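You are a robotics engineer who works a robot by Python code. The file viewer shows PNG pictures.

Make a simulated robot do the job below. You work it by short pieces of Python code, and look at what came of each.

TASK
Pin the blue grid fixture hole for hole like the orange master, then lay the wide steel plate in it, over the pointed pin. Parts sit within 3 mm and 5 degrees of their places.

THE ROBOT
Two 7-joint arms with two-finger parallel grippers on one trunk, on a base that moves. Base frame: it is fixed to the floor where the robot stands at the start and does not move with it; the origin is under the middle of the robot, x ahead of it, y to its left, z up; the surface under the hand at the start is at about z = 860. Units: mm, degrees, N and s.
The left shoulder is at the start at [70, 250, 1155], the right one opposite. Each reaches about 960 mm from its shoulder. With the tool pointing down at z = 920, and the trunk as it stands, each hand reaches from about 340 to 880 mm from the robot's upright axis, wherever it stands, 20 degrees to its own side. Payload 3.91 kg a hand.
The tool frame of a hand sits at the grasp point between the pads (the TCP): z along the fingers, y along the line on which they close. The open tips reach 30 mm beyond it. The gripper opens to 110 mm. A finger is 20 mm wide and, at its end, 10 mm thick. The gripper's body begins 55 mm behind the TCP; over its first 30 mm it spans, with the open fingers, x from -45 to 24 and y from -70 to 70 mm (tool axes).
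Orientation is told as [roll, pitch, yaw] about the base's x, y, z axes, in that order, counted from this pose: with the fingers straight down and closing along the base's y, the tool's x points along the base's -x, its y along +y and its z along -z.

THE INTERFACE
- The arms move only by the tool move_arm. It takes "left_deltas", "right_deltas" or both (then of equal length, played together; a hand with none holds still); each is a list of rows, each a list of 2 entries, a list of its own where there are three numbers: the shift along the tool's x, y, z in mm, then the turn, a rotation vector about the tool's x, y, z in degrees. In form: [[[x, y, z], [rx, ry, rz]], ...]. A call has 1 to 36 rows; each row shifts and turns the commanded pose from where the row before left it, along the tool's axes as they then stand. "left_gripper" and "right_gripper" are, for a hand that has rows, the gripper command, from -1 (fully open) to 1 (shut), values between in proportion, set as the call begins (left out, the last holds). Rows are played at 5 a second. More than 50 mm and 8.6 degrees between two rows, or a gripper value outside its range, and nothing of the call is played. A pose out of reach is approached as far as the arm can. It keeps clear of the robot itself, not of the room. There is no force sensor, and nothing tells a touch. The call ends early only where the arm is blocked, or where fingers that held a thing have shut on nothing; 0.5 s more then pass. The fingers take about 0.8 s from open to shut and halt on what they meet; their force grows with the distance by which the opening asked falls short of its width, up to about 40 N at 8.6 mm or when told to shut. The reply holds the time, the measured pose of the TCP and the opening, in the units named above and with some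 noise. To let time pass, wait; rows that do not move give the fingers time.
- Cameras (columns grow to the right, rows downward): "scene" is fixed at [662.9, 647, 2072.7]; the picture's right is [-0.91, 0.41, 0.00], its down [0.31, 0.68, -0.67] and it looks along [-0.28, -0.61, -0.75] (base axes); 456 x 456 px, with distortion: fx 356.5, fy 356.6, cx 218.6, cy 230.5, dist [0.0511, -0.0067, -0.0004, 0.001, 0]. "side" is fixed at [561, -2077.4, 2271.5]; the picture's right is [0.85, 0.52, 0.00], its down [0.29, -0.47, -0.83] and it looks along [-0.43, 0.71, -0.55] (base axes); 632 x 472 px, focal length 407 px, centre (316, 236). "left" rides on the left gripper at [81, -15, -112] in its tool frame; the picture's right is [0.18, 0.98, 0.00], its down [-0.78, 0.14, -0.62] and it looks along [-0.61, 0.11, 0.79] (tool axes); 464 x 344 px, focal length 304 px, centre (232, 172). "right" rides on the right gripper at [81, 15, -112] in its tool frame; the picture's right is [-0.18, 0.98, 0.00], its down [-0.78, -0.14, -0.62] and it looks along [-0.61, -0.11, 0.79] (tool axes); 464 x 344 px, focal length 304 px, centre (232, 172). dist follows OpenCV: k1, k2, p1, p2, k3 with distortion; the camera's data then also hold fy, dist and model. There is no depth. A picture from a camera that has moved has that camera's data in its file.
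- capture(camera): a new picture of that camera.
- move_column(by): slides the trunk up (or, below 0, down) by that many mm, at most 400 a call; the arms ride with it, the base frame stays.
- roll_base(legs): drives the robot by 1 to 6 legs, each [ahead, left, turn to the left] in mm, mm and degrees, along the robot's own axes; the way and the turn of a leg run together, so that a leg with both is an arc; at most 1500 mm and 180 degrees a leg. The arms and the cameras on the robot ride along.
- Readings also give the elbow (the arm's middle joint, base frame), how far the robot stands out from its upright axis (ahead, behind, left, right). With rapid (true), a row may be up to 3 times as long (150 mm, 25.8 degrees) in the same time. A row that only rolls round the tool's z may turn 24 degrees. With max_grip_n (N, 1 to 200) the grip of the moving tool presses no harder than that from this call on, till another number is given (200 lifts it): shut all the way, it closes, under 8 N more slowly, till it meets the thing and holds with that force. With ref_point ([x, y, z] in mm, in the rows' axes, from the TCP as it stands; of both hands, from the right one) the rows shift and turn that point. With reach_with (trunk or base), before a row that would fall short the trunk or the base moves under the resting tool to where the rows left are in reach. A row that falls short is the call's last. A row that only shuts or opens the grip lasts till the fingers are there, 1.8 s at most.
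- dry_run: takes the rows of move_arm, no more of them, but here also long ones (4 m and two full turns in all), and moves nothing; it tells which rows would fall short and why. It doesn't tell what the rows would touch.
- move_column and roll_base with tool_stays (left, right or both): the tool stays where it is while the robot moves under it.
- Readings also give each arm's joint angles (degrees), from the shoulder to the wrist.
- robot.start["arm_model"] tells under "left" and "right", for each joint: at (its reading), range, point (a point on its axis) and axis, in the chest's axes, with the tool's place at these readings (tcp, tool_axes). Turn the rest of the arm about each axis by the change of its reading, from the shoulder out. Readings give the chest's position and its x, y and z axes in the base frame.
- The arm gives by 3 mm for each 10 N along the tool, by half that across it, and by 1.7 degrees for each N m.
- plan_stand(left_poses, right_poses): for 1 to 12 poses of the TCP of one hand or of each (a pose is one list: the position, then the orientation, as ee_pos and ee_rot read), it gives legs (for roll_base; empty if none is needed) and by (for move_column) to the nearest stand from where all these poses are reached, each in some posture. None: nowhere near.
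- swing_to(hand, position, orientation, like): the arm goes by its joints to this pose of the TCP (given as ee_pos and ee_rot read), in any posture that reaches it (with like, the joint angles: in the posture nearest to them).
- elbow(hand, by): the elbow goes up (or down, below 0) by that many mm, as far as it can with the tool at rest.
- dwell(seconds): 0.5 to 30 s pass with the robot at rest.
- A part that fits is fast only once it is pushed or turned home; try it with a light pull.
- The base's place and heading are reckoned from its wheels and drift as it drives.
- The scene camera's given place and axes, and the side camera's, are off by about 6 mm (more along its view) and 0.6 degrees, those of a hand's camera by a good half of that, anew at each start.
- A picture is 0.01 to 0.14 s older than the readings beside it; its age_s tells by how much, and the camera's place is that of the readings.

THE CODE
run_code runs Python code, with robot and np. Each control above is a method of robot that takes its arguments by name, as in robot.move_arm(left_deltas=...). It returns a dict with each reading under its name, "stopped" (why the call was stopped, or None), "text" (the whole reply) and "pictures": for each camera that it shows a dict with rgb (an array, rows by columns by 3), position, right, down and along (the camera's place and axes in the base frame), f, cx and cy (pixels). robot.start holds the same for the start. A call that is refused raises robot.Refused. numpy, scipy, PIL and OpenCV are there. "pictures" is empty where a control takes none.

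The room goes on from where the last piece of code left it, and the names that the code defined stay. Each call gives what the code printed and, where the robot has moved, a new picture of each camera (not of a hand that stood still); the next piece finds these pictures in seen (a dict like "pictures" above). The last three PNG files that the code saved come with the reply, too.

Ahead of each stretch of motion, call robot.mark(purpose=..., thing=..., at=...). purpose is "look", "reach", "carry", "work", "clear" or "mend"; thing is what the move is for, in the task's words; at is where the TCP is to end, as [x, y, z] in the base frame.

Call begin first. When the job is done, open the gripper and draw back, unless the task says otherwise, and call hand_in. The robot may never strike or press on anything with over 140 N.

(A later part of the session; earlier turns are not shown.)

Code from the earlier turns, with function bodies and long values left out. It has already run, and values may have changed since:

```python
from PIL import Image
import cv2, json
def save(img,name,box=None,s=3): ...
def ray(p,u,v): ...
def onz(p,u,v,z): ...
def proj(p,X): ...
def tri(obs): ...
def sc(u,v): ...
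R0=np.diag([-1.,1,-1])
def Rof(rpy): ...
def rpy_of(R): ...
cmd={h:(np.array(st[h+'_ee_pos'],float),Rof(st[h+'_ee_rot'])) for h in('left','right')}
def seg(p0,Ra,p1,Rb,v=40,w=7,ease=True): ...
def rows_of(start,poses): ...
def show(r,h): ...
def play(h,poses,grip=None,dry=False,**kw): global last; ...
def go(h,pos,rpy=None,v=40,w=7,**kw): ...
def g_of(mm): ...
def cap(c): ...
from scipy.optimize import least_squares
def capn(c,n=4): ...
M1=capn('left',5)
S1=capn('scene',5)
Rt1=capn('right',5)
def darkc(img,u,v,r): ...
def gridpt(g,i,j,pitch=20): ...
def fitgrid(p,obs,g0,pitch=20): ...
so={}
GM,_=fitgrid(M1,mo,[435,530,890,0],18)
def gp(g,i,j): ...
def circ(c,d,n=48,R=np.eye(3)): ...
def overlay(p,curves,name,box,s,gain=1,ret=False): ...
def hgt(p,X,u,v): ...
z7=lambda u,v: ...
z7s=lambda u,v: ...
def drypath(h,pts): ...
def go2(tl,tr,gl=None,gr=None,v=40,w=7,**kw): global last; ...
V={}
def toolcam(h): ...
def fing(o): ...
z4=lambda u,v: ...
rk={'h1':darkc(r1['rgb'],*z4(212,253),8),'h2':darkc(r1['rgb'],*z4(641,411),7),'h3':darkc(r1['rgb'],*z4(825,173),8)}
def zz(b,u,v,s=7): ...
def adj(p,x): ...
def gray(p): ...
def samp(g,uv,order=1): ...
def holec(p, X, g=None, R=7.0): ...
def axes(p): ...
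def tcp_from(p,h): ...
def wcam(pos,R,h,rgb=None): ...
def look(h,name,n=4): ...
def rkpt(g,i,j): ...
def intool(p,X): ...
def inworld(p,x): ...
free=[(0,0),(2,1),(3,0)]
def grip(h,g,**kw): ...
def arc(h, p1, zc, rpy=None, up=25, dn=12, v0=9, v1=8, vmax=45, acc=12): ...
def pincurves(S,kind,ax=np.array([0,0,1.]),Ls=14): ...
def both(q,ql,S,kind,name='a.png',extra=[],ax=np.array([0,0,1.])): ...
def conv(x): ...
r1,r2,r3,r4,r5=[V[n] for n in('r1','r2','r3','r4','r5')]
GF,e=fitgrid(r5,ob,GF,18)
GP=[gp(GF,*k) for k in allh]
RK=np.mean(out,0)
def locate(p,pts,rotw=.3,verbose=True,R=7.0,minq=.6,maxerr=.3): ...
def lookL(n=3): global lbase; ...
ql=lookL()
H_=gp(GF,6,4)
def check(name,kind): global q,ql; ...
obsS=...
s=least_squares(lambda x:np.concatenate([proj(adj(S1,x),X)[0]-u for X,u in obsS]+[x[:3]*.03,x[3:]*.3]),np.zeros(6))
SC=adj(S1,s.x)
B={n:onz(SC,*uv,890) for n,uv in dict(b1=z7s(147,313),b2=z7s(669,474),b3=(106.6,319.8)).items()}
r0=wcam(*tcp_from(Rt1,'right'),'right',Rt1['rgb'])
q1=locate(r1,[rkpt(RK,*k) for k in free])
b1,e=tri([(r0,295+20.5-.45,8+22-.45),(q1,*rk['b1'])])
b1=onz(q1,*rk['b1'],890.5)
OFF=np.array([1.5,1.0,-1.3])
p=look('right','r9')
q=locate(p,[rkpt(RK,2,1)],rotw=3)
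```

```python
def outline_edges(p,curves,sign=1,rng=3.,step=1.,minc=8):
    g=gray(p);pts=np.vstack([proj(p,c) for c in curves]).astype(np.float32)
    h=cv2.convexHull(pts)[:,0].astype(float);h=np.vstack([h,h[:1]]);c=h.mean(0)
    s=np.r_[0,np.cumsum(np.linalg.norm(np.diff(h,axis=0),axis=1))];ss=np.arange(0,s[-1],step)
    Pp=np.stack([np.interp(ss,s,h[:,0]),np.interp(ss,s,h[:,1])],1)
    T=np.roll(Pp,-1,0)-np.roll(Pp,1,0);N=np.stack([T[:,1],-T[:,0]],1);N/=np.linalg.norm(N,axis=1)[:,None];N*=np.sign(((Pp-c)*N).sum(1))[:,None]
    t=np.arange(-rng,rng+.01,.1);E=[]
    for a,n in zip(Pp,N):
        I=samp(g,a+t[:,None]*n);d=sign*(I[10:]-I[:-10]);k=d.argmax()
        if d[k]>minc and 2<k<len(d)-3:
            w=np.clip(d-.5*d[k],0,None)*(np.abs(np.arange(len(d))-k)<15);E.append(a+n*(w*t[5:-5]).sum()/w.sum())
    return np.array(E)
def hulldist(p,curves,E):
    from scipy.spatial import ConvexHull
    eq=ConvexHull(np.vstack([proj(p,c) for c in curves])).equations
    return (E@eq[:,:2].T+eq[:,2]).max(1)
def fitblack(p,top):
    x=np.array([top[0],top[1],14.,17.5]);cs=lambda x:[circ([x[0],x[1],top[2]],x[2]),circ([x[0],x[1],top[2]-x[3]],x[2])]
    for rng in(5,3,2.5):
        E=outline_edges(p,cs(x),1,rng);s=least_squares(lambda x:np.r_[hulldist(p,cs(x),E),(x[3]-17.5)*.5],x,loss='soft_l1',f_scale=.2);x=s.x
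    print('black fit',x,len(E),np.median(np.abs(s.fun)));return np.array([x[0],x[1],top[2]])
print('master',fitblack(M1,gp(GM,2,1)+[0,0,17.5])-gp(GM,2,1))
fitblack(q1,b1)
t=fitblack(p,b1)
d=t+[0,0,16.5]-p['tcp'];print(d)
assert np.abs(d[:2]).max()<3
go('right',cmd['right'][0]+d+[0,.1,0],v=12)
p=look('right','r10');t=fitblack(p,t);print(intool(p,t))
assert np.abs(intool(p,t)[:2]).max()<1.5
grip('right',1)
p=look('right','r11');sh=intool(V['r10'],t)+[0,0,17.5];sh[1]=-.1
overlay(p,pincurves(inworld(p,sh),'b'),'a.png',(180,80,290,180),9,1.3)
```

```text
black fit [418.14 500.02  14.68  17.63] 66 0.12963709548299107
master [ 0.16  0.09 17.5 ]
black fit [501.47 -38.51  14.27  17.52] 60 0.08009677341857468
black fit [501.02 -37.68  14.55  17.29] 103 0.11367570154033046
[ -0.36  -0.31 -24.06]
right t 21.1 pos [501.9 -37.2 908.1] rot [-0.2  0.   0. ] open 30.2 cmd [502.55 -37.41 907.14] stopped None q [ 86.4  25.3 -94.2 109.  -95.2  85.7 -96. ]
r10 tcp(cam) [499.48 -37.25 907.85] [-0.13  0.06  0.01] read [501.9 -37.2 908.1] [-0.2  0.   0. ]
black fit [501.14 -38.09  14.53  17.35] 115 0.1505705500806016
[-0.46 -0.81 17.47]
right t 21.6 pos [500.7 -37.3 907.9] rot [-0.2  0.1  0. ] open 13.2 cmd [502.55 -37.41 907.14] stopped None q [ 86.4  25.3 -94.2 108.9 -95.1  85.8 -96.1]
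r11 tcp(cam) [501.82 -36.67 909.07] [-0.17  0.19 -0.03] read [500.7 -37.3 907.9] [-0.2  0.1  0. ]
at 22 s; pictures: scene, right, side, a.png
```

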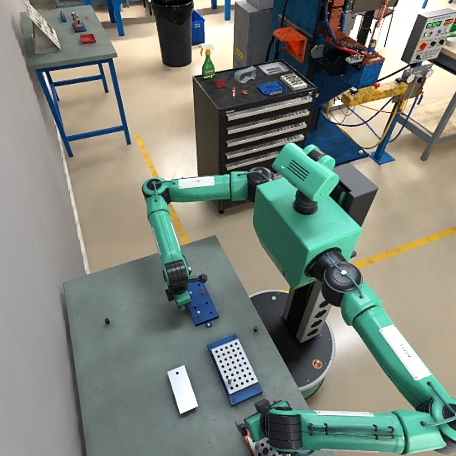

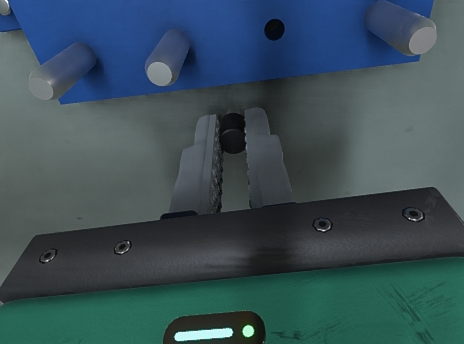

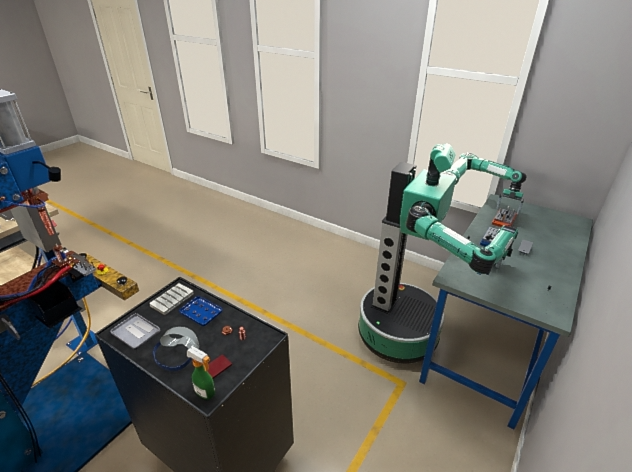

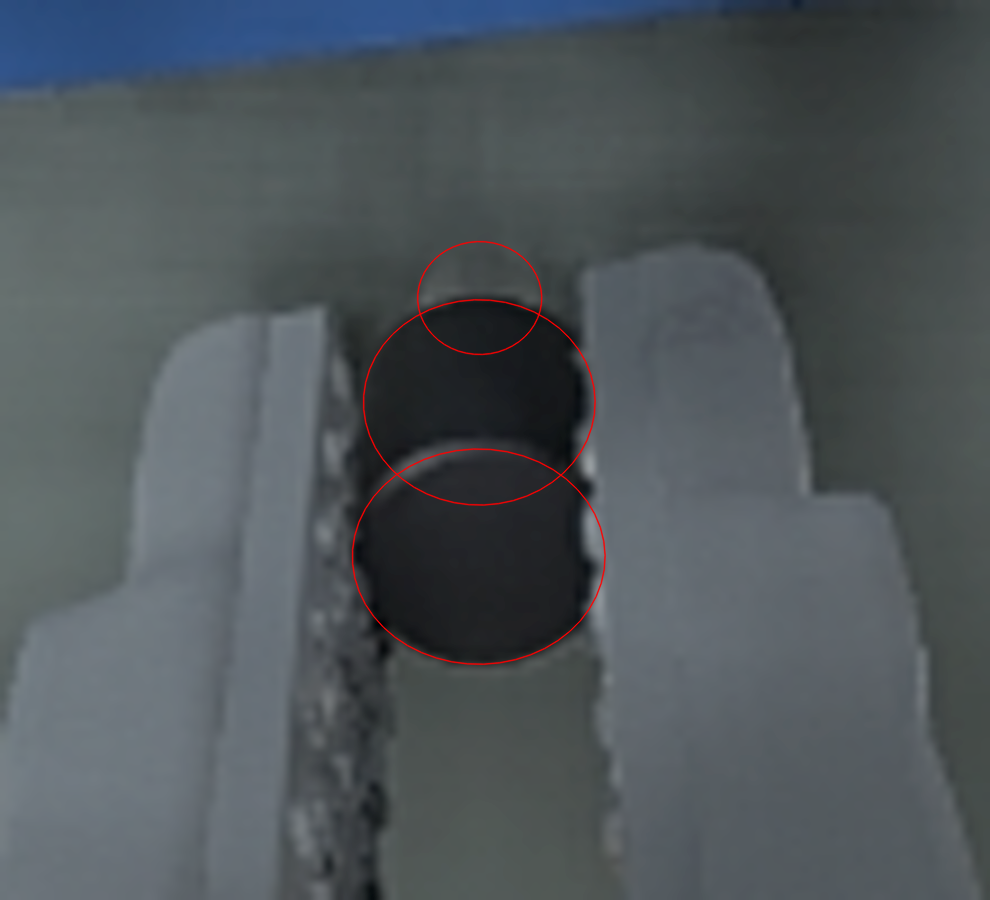

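```python
OFFG=np.array([2.1,.5,-1.2])
def carry(k,thing,zc,up,hov=18.5,dn=15):
    global H_
    H_=gp(GF,*k);t=H_-R0@sh
    robot.mark(purpose="carry",thing=thing,at=[float(x) for x in t])
    play('right',arc('right',t+OFFG+[0,0,hov],zc,up=up,dn=dn,v1=6))
def prof(p,S,z0,z1,r):
    v=S-p['position'];v[2]=0;v/=np.linalg.norm(v);n=np.array([-v[1],v[0],0])
    t=np.arange(-12,12.01,.1);zs=np.arange(z0,z1,.25)
    X=S+t[None,:,None]*n+zs[:,None,None]*np.array([0,0,1.])
    return t,samp(gray(p),proj(p,X.reshape(-1,3)),3).reshape(len(zs),-1).mean(0),n
def rect(p,S,z0,z1,rs,gain=1.3):
    v=S-p['position'];v[2]=0;v/=np.linalg.norm(v);n=np.array([-v[1],v[0],0])
    t=np.arange(-12,12.001,.05);zs=np.arange(z1,z0,-.05)
    X=S+t[None,:,None]*n+zs[:,None,None]*np.array([0,0,1.]);uv=proj(p,X.reshape(-1,3)).reshape(len(zs),-1,2).astype(np.float32)
    im=cv2.remap(p['rgb'],uv[...,0],uv[...,1],cv2.INTER_CUBIC).astype(float)
    im=np.clip((im-30)*1.6,0,255).astype(np.uint8)
    for r in rs:
        for s in(-1,1): im[(np.arange(len(zs))//12)%3==0,int(round(240+s*r*20))]=(255,0,0)
    im[int(z1*20),:60]=(255,255,0);im[int(z1*20),-60:]=(255,255,0)
    return im
def check(name,kind):
    global q,ql
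    q=locate(look('right',name),GP);ql=lookL();S=inworld(q,sh);print('shoulder-hole',S-H_,'rpy',rpy_of(q['R']),'cmd-tcp',cmd['right'][0]-q['tcp'])
    both(q,ql,S,kind,extra=[circ(H_,8.5)])
    rs=[4,7 if kind=='b' else 6]
    Image.fromarray(np.hstack([rect(q,S,-28,12,rs),rect(ql,S,-28,12,rs)])).save('b.png')
    return S
carry((2,3),"black rest pin",990,50)
S_=check('r12','b')
```

```text
right t 24.3 pos [442.  219.3 946.6] rot [-0.2  0.   0. ] open 13.2 cmd [443.07 220.84 946.43] stopped None q [ 90.4 -11.2 -92.4  85.1 -89.5  87.6 -83.7]
r12 tcp(cam) [440.29 219.11 946.6 ] [-0.17  0.1  -0.04] read [442.  219.3 946.6] [-0.2  0.   0. ]
located n 24 rms 0.045 adj [-0.04 -0.12  0.11 -0.02 -0.02  0.06] tcp [441.16 219.13 946.75]
located n 31 rms 0.053 adj [ 0.69  0.39 -0.16 -0.02  0.03 -0.02] tcp None
shoulder-hole [ 0.18 -1.34 17.62] rpy [-0.21  0.03  0.04] cmd-tcp [ 1.91  1.71 -0.31]
at 24 s; pictures: scene, right, side, a.png, b.png
```

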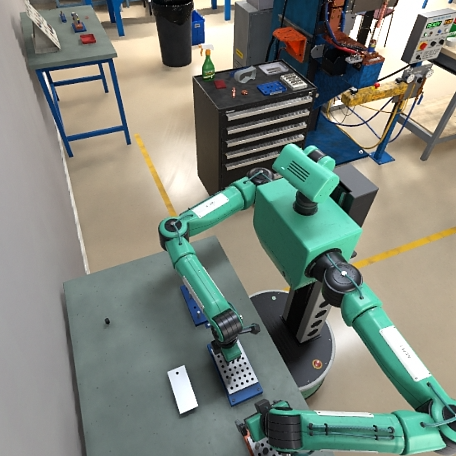

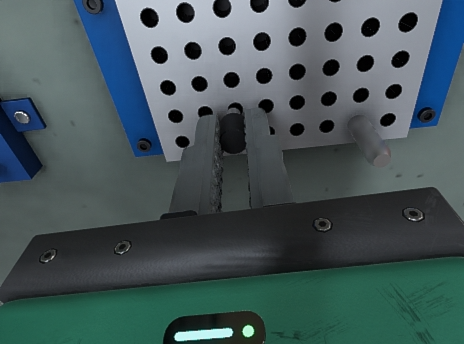

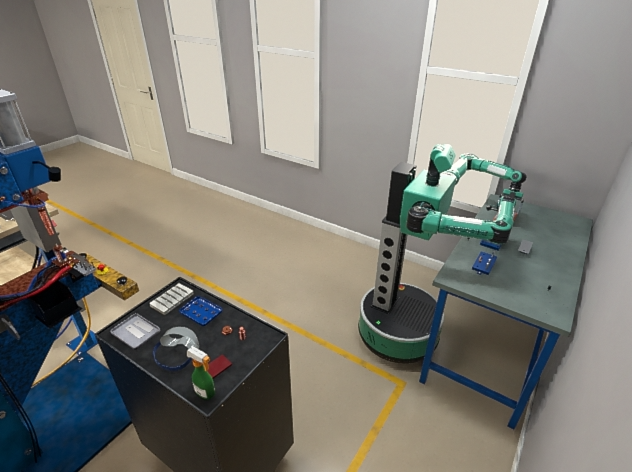

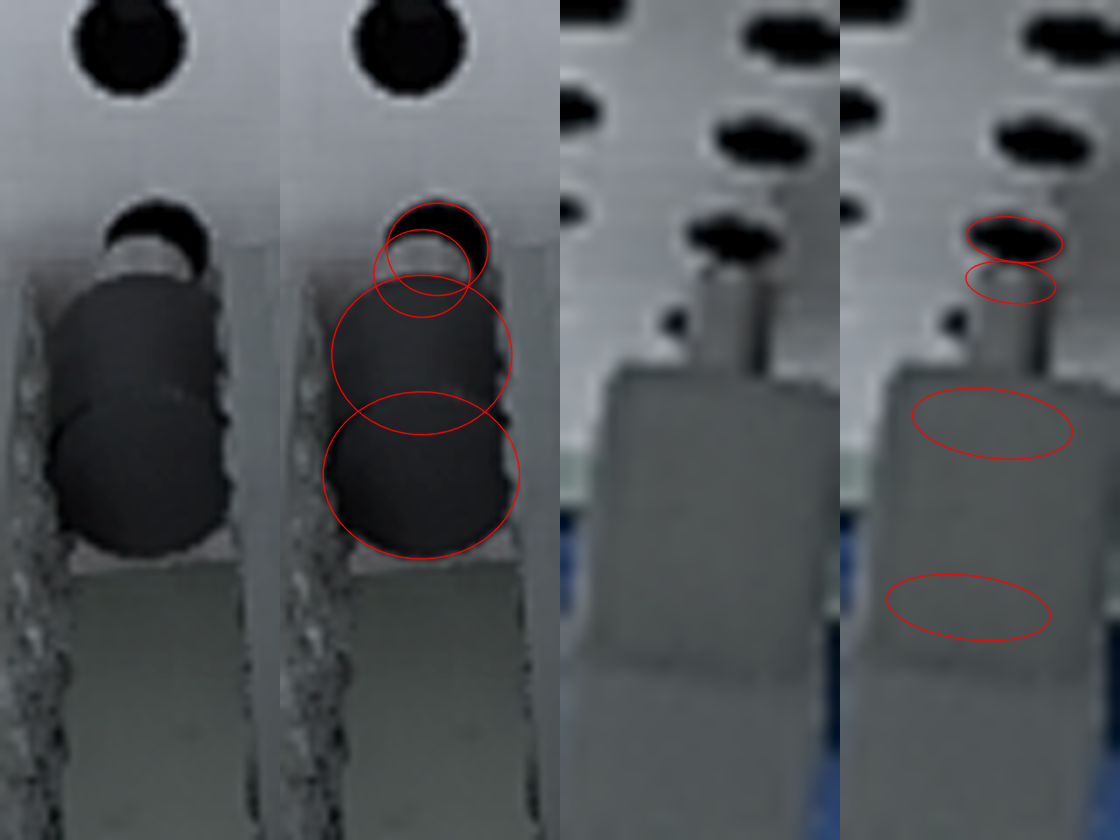

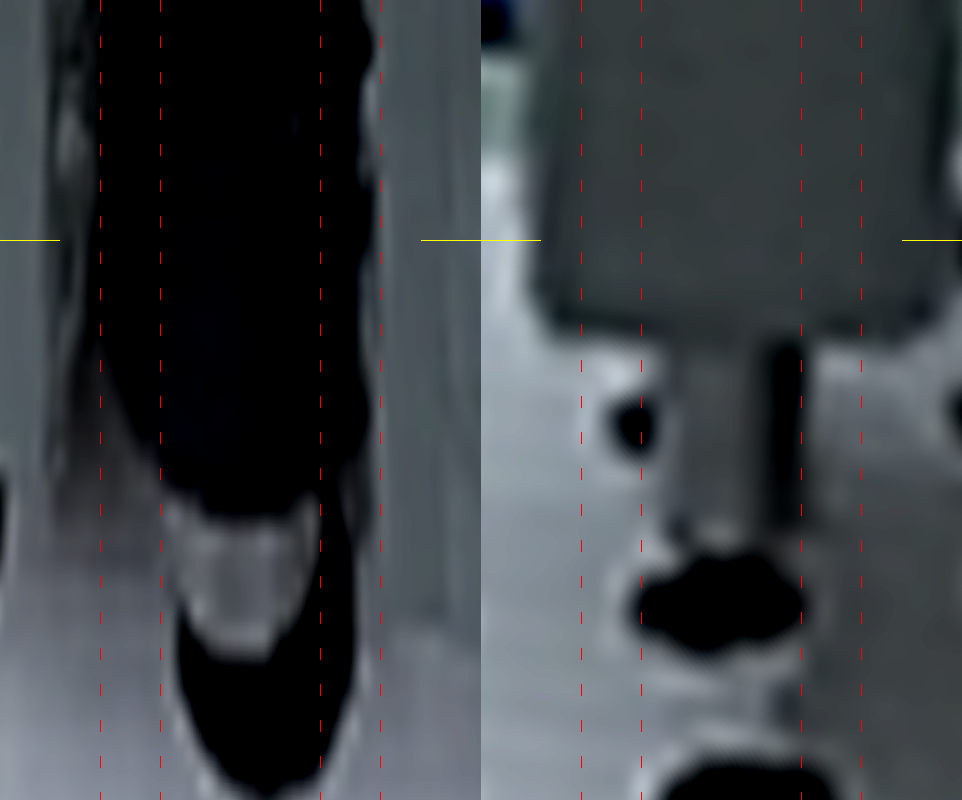

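```python
cnt=[20]
def quick():
    global q
    cnt[0]+=1;q=locate(look('right','r%d'%cnt[0],2),GP,verbose=False);e=inworld(q,sh)-H_;print('  n',q['n'],'shoulder-hole',e,'cmd-tcp',cmd['right'][0]-q['tcp']);return e
def insert(kind,thing,press=2.5):
    e=inworld(q,sh)-H_
    for it in range(3):
        if np.hypot(*e[:2])<.3:break
        go('right',cmd['right'][0]-[e[0],e[1],min(1.,max(0,e[2]-16))],v=4);e=quick()
    assert np.hypot(*e[:2])<.45
    robot.mark(purpose="work",thing=thing,at=[float(x) for x in H_-R0@sh])
    go('right',cmd['right'][0]-[e[0]+.1,e[1],e[2]-9.5],v=4);e=quick()
    if e[2]>10.5: print('NOT ENTERING');check('chk',kind);return False
    go('right',cmd['right'][0]-[.1,0,e[2]+press],v=5)
    cnt[0]+=1;check('r%d'%cnt[0],kind);return True
sh=sh+[-.4,.05,.3]
insert('b',"black rest pin")
```

```text
right t 24.8 pos [439.6 221.2 944. ] rot [-0.3  0.1  0. ] open 13.2 cmd [442.49 222.13 945.43] stopped None q [ 90.3 -11.5 -92.5  84.8 -89.6  87.6 -83.7]
r21 tcp(cam) [439.65 220.5  945.76] [-0.23  0.07 -0.04] read [439.6 221.2 944. ] [-0.3  0.1  0. ]
  n 24 shoulder-hole [-0.39  0.77 16.22] cmd-tcp [ 2.3   0.92 -0.22]
right t 25.4 pos [440.4 219.3 945. ] rot [-0.2  0.1  0. ] open 13.2 cmd [442.88 221.36 945.21] stopped None q [ 90.3 -11.3 -92.5  85.1 -89.6  87.6 -83.6]
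r22 tcp(cam) [439.58 219.97 945.41] [-0.27  0.11 -0.  ] read [440.4 219.3 945. ] [-0.2  0.1  0. ]
  n 24 shoulder-hole [ 0.02 -0.63 16.17] cmd-tcp [ 2.28  1.56 -0.39]
right t 25.8 pos [440.1 219.8 944.9] rot [-0.2  0.1  0. ] open 13.2 cmd [442.86 221.99 945.05] stopped None q [ 90.3 -11.4 -92.5  85.  -89.6  87.6 -83.6]
r23 tcp(cam) [439.27 220.47 945.4 ] [-0.28  0.12  0.01] read [440.1 219.8 944.9] [-0.2  0.1  0. ]
  n 24 shoulder-hole [-0.3  -0.14 16.11] cmd-tcp [ 2.57  1.69 -0.5 ]
right t 26.7 pos [440.5 219.6 936.2] rot [-0.3  0.2  0. ] open 13.2 cmd [443.06 222.13 938.43] stopped None q [ 89.7 -11.4 -93.1  84.7 -90.   87.1 -83.8]
r24 tcp(cam) [440.95 221.02 938.1 ] [-0.24  0.19  0.06] read [440.5 219.6 936.2] [-0.3  0.2  0. ]
  n 25 shoulder-hole [0.14 0.14 8.47] cmd-tcp [2.24 1.53 0.53]
right t 27.7 pos [441.  220.7 929.5] rot [-0.2  0.1  0. ] open 13.2 cmd [442.96 222.13 927.46] stopped None q [ 89.1 -11.5 -93.7  84.6 -90.6  86.5 -83.9]
r25 tcp(cam) [440.42 220.87 930.44] [-0.1   0.13 -0.09] read [441.  220.7 929.5] [-0.2  0.1  0. ]
located n 25 rms 0.058 adj [ 0.06 -0.17  0.25 -0.04  0.01  0.09] tcp [440.77 220.66 930.22]
located n 29 rms 0.050 adj [-0.02 -0.23 -0.06 -0.02  0.06 -0.02] tcp None
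shoulder-hole [0.13 0.25 0.78] rpy [-0.19  0.13  0.04] cmd-tcp [ 2.19  1.47 -2.75]
at 28 s; pictures: scene, right, side, a.png, b.png
```

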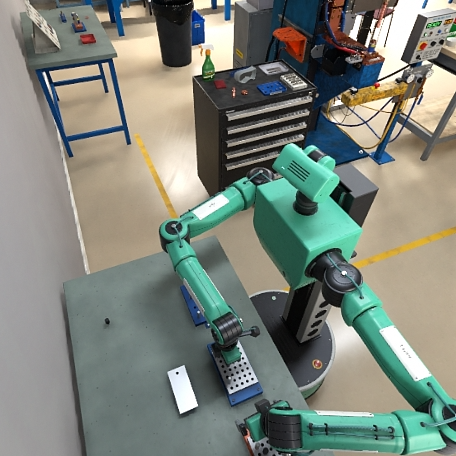

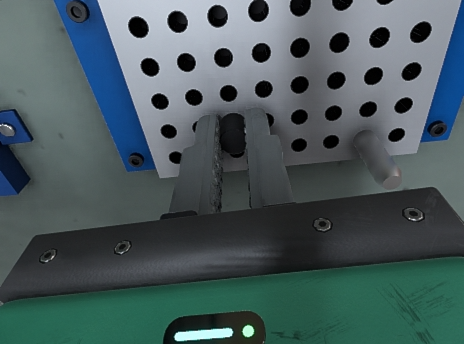

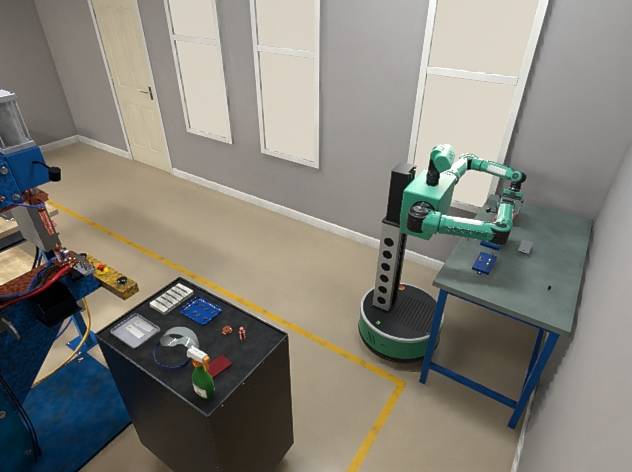

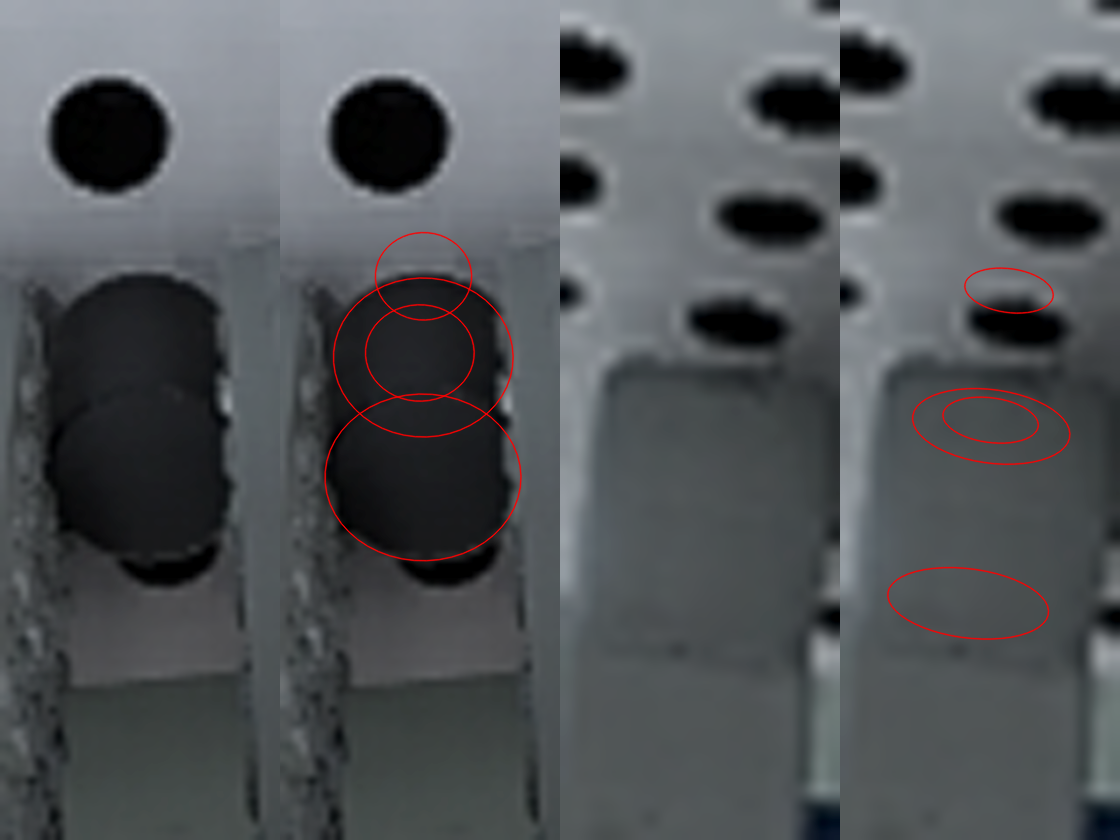

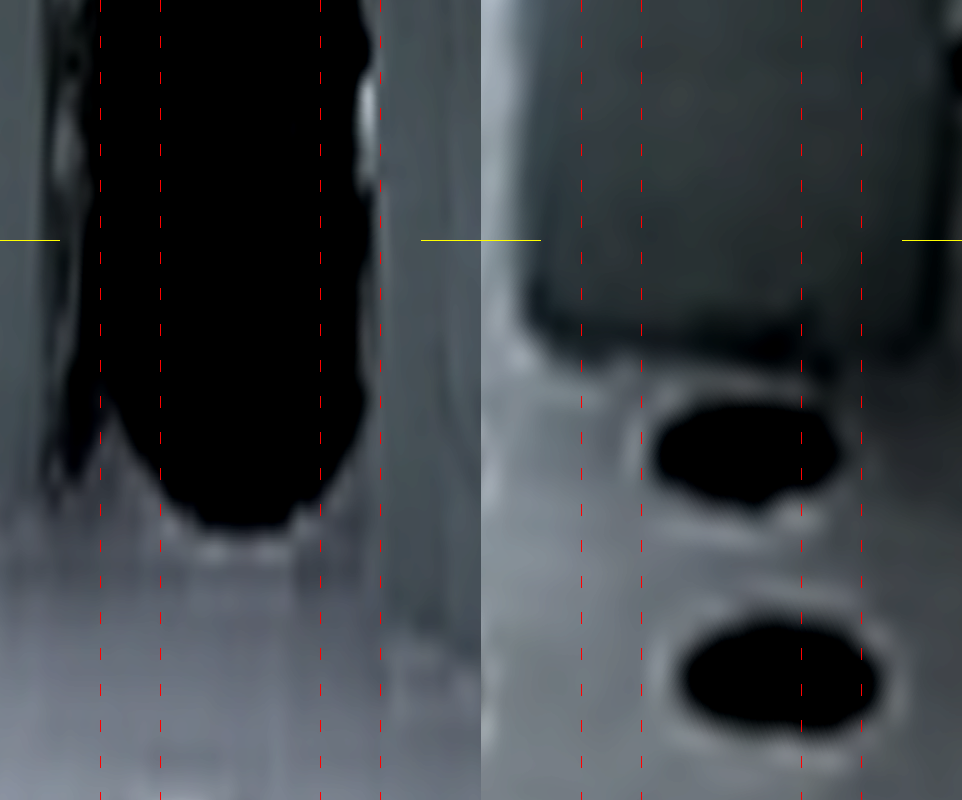

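```python
print('true grip point',intool(q,H_))
def release(thing,op=28):
    robot.mark(purpose="clear",thing=thing,at=[float(x) for x in cmd['right'][0]+[0,0,40]])
    play('right',[(cmd['right'][0]+[0,0,2],cmd['right'][1])],grip=g_of(op))
def reachblack(b,zc,name):
    robot.mark(purpose="reach",thing="black rest pin",at=[float(b[0]),float(b[1]),906])
    play('right',arc('right',b+OFF+[0,0,45],zc,up=25,dn=20,v0=12,v1=10))
    p=look('right',name);t=fitblack(p,b)
    overlay(p,pincurves(t-[0,0,17.5],'b'),'a.png',(130,0,350,170),5,1.3);print(t-p['tcp']);return p,t
release("black rest pin",30)
p,t=reachblack(np.array([294.5,160.7,889.5]),980,'rb2')
```

```text
true grip point [-0.73 -0.3  36.06]
right t 28.5 pos [442.8 220.7 929.3] rot [-0.2  0.1  0. ] open 30.0 cmd [442.96 222.13 929.46] stopped None q [ 89.1 -11.5 -93.7  84.5 -90.6  86.5 -83.9]
right t 30.7 pos [293.6 160.7 933.6] rot [-0.1  0.   0. ] open 30.0 cmd [296.  161.7 933.2] stopped None q [ 90.3  -8.9 -94.4 111.9 -91.6  85.9 -59.2]
rb2 tcp(cam) [293.55 162.1  934.62] [-0.2   0.02 -0.01] read [293.6 160.7 933.6] [-0.1  0.   0. ]
black fit [293.6  161.74  14.35  18.18] 86 0.1569782697143296
[  0.02   0.34 -44.61]
at 31 s; pictures: scene, right, side, a.png
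```

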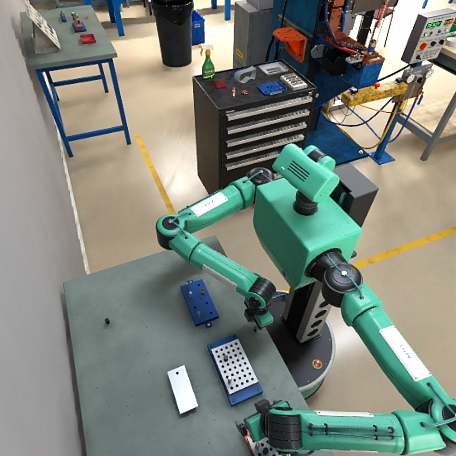

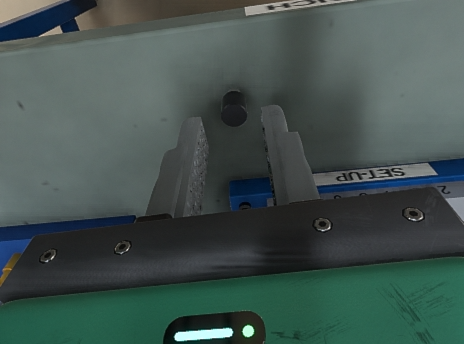

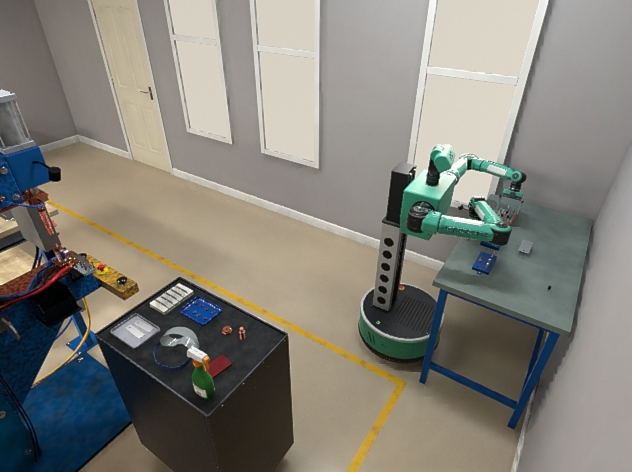

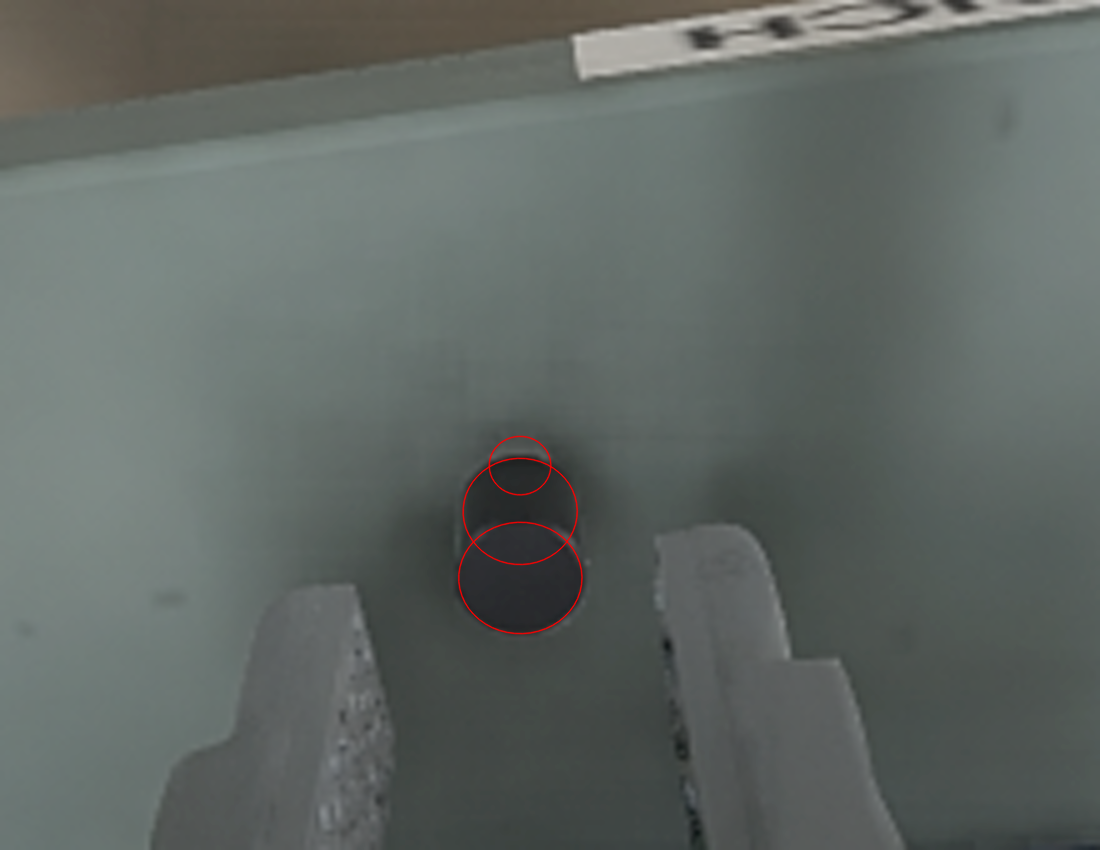

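```python
im=overlay(p,[],'',(300,150,464,210),7,1.6,True);Image.fromarray(im[::-1,::-1]).save('c.png')
def pickblack(p,t,name):
    global sh
    d=t+[0,0,17.5]-p['tcp'];assert np.abs(d[:2]).max()<4.5
    go('right',cmd['right'][0]+d+[0,.1,0],v=12)
    p=look('right',name);t=fitblack(p,t);x=intool(p,t);print('top in tool',x)
    assert abs(x[1])<1.5 and abs(x[0])<2.5
    r=grip('right',1);assert 12<r['right_opening']<14.5
    sh=x+[0,0,17.5];sh[1]=-.15
pickblack(p,t,'rb2b')
OFFG=np.array([2.2,1.3,-.5])
carry((2,1),"black rest pin",975,35,hov=19)
S_=check('rb2c','b')
```

```text
right t 31.7 pos [293.4 161.3 904.9] rot [-0.1  0.   0. ] open 30.0 cmd [296.02 162.14 906.09] stopped None q [ 88.2  -9.1 -97.5 111.3 -94.4  84.  -59.3]
rb2b tcp(cam) [292.64 161.26 906.58] [-0.12  0.04  0.07] read [293.4 161.3 904.9] [-0.1  0.   0. ]
black fit [292.83 161.17  14.51  17.35] 90 0.16804711913877668
top in tool [ 0.18 -0.08 16.24]
right t 32.3 pos [293.8 160.9 904.6] rot [-0.2  0.1  0. ] open 13.1 cmd [296.02 162.14 906.09] stopped None q [ 88.2  -9.  -97.4 111.4 -94.3  84.1 -59.3]
right t 34.4 pos [406.7 222.  945.9] rot [-0.2  0.1  0. ] open 13.1 cmd [407.85 223.34 946.4 ] stopped None q [ 90.8 -12.1 -92.8  89.3 -89.3  87.2 -78.6]
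rb2c tcp(cam) [406.41 222.59 946.89] [-0.18  0.11  0.1 ] read [406.7 222.  945.9] [-0.2  0.1  0. ]
located n 23 rms 0.054 adj [-0.59 -0.33  0.05  0.   -0.04  0.05] tcp [406.06 222.05 946.5 ]
located n 24 rms 0.057 adj [-0.17  0.6   0.23  0.02 -0.06  0.05] tcp None
shoulder-hole [ 0.38 -0.1  18.6 ] rpy [-0.19  0.06  0.1 ] cmd-tcp [ 1.78  1.29 -0.1 ]
at 34 s; pictures: scene, right, side, c.png, a.png, b.png
```

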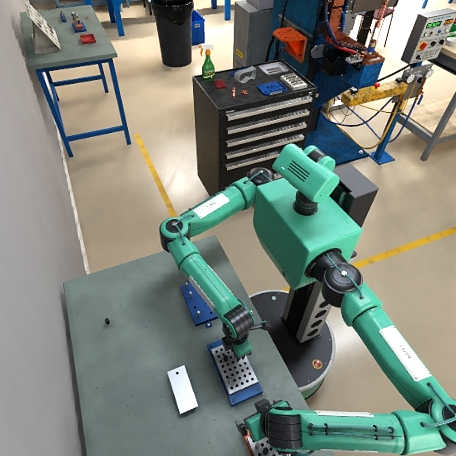

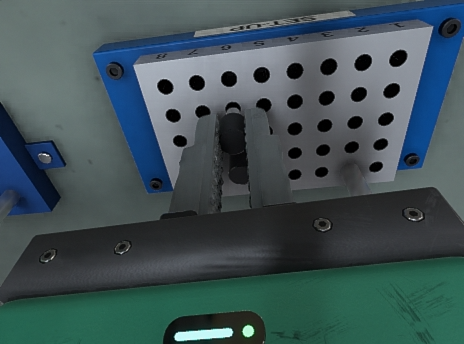

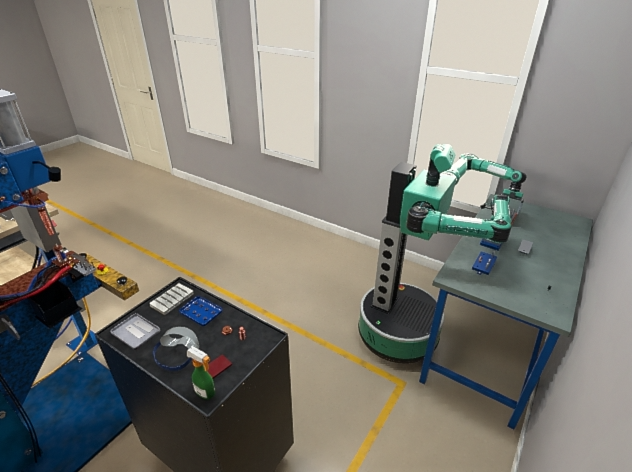

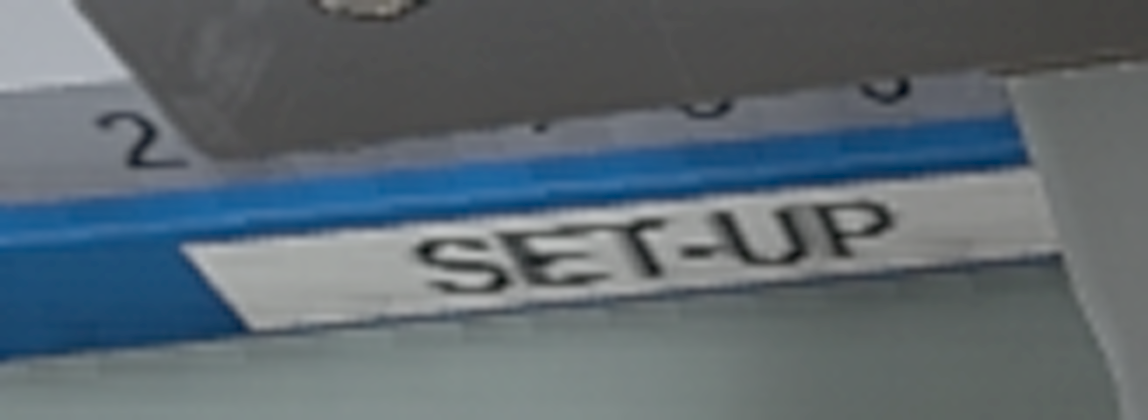

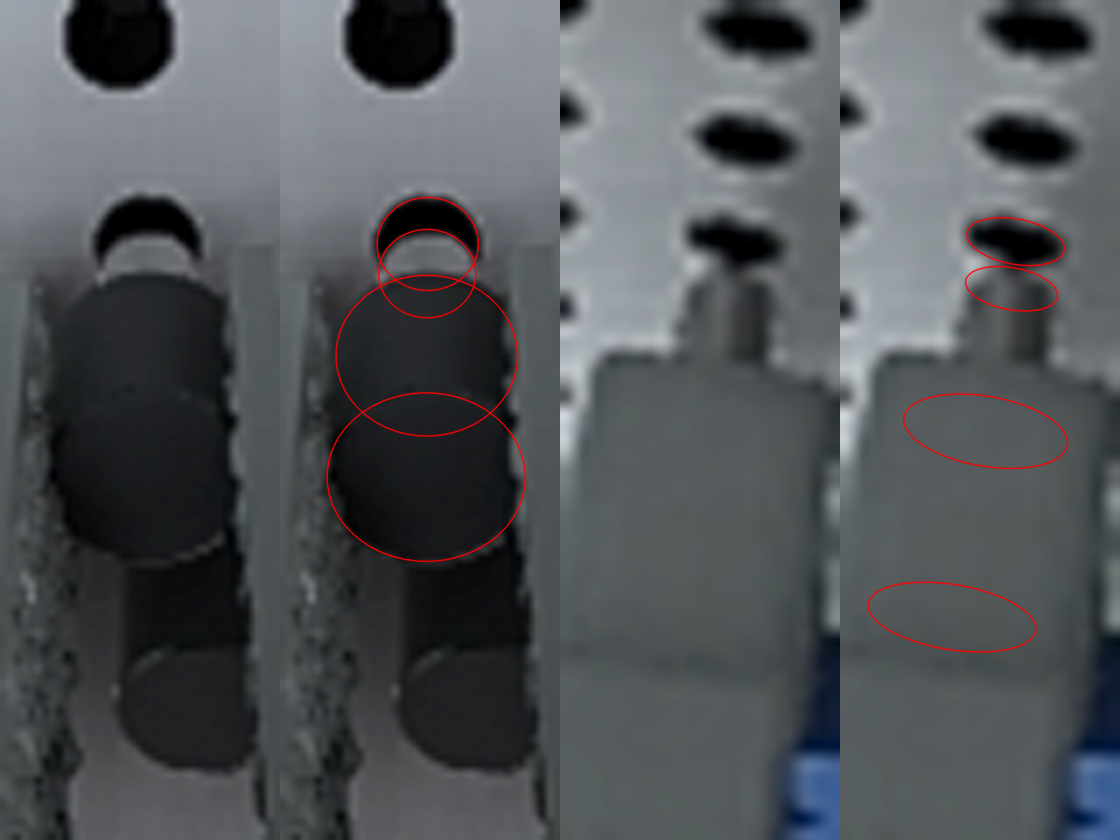

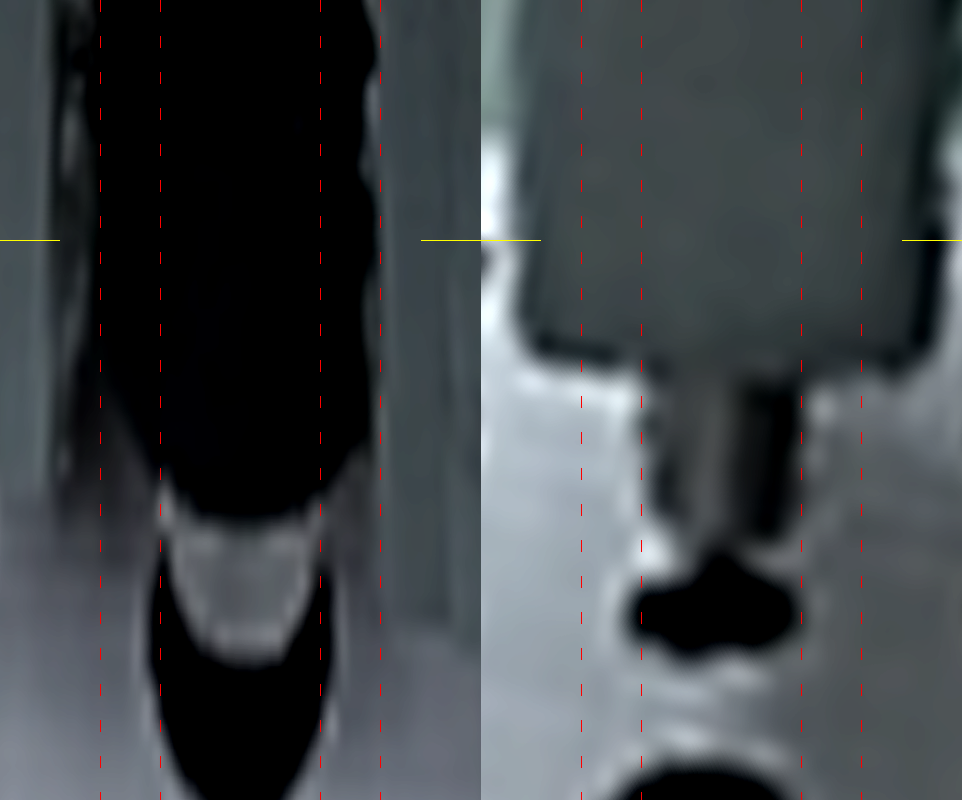

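```python
def insert(kind,thing,press=2.5):
    e=inworld(q,sh)-H_
    for it in range(3):
        if np.hypot(*e[:2])<.8:break
        go('right',cmd['right'][0]-[e[0]*.85,e[1]*.85,min(1.5,max(0,e[2]-16))],v=4);e=quick()
    assert np.hypot(*e[:2])<.8
    robot.mark(purpose="work",thing=thing,at=[float(x) for x in H_-R0@sh])
    c,R=cmd['right'];dz=e[2]-10;c1=c-[e[0]*.8+.1,e[1]*.8,0]
    play('right',[(c1-[0,0,dz*f],R) for f in(.15,.4,.7,1)]);e=quick()
    if e[2]>11.2: print('NOT ENTERING');check('chk',kind);return False
    go('right',cmd['right'][0]-[.1,0,e[2]+press],v=5)
    cnt[0]+=1;S=check('r%d'%cnt[0],kind);print('true grip point',intool(q,H_));return (S-H_)[2]<1.3
sh=sh+[-.1,.05,.2]
if insert('b',"black rest pin"):
    release("black rest pin",30)
    Image.open('a.png').save('c.png')
    p,t=reachblack(np.array([764.3,-91.8,889.5]),985,'rb3')
```

```text
right t 35.6 pos [405.8 222.7 937.4] rot [-0.3  0.1  0. ] open 13.1 cmd [407.36 223.39 937.99] stopped None q [ 90.2 -12.3 -93.4  89.1 -89.8  86.7 -78.6]
r26 tcp(cam) [405.9  221.93 938.51] [-0.29  0.05  0.  ] read [405.8 222.7 937.4] [-0.3  0.1  0. ]
  n 23 shoulder-hole [ 0.17  0.22 10.67] cmd-tcp [ 1.62  0.99 -0.77]
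right t 36.6 pos [405.  221.9 926.8] rot [-0.3  0.2  0. ] open 13.1 cmd [407.26 223.39 924.83] stopped None q [ 89.4 -12.4 -94.3  88.7 -90.4  86.  -78.8]
r27 tcp(cam) [404.17 222.9  927.71] [-0.32  0.27 -0.05] read [405.  221.9 926.8] [-0.3  0.2  0. ]
located n 23 rms 0.052 adj [ 1.22 -0.11  1.   -0.01 -0.04  0.08] tcp [405.9  222.39 928.31]
located n 21 rms 0.067 adj [-0.21 -0.4   0.43  0.05  0.04 -0.02] tcp None
shoulder-hole [0.24 0.21 0.21] rpy [-0.32  0.19  0.05] cmd-tcp [ 1.36  1.   -3.48]
true grip point [ 0.32 -0.31 34.16]
right t 37.5 pos [407.5 222.9 926.8] rot [0.1 0.1 0. ] open 30.5 cmd [407.26 223.39 926.83] stopped None q [ 89.4 -12.2 -94.3  89.2 -90.7  85.6 -78.6]
right t 41.1 pos [766.3 -93.7 934. ] rot [-0.1 -0.2  0. ] open 30.5 cmd [765.8 -90.8 933.2] stopped None q [  88.6   12.4  -91.7   52.2  -90.1   87.3 -140.1]
rb3 tcp(cam) [765.68 -91.79 934.55] [-0.   -0.03  0.08] read [766.3 -93.7 934. ] [-0.1 -0.2  0. ]
black fit [766.13 -93.16  14.65  17.47] 102 0.11947290606877914
[  0.14  -0.41 -44.77]
at 41 s; pictures: scene, right, side, b.png, c.png, a.png
```

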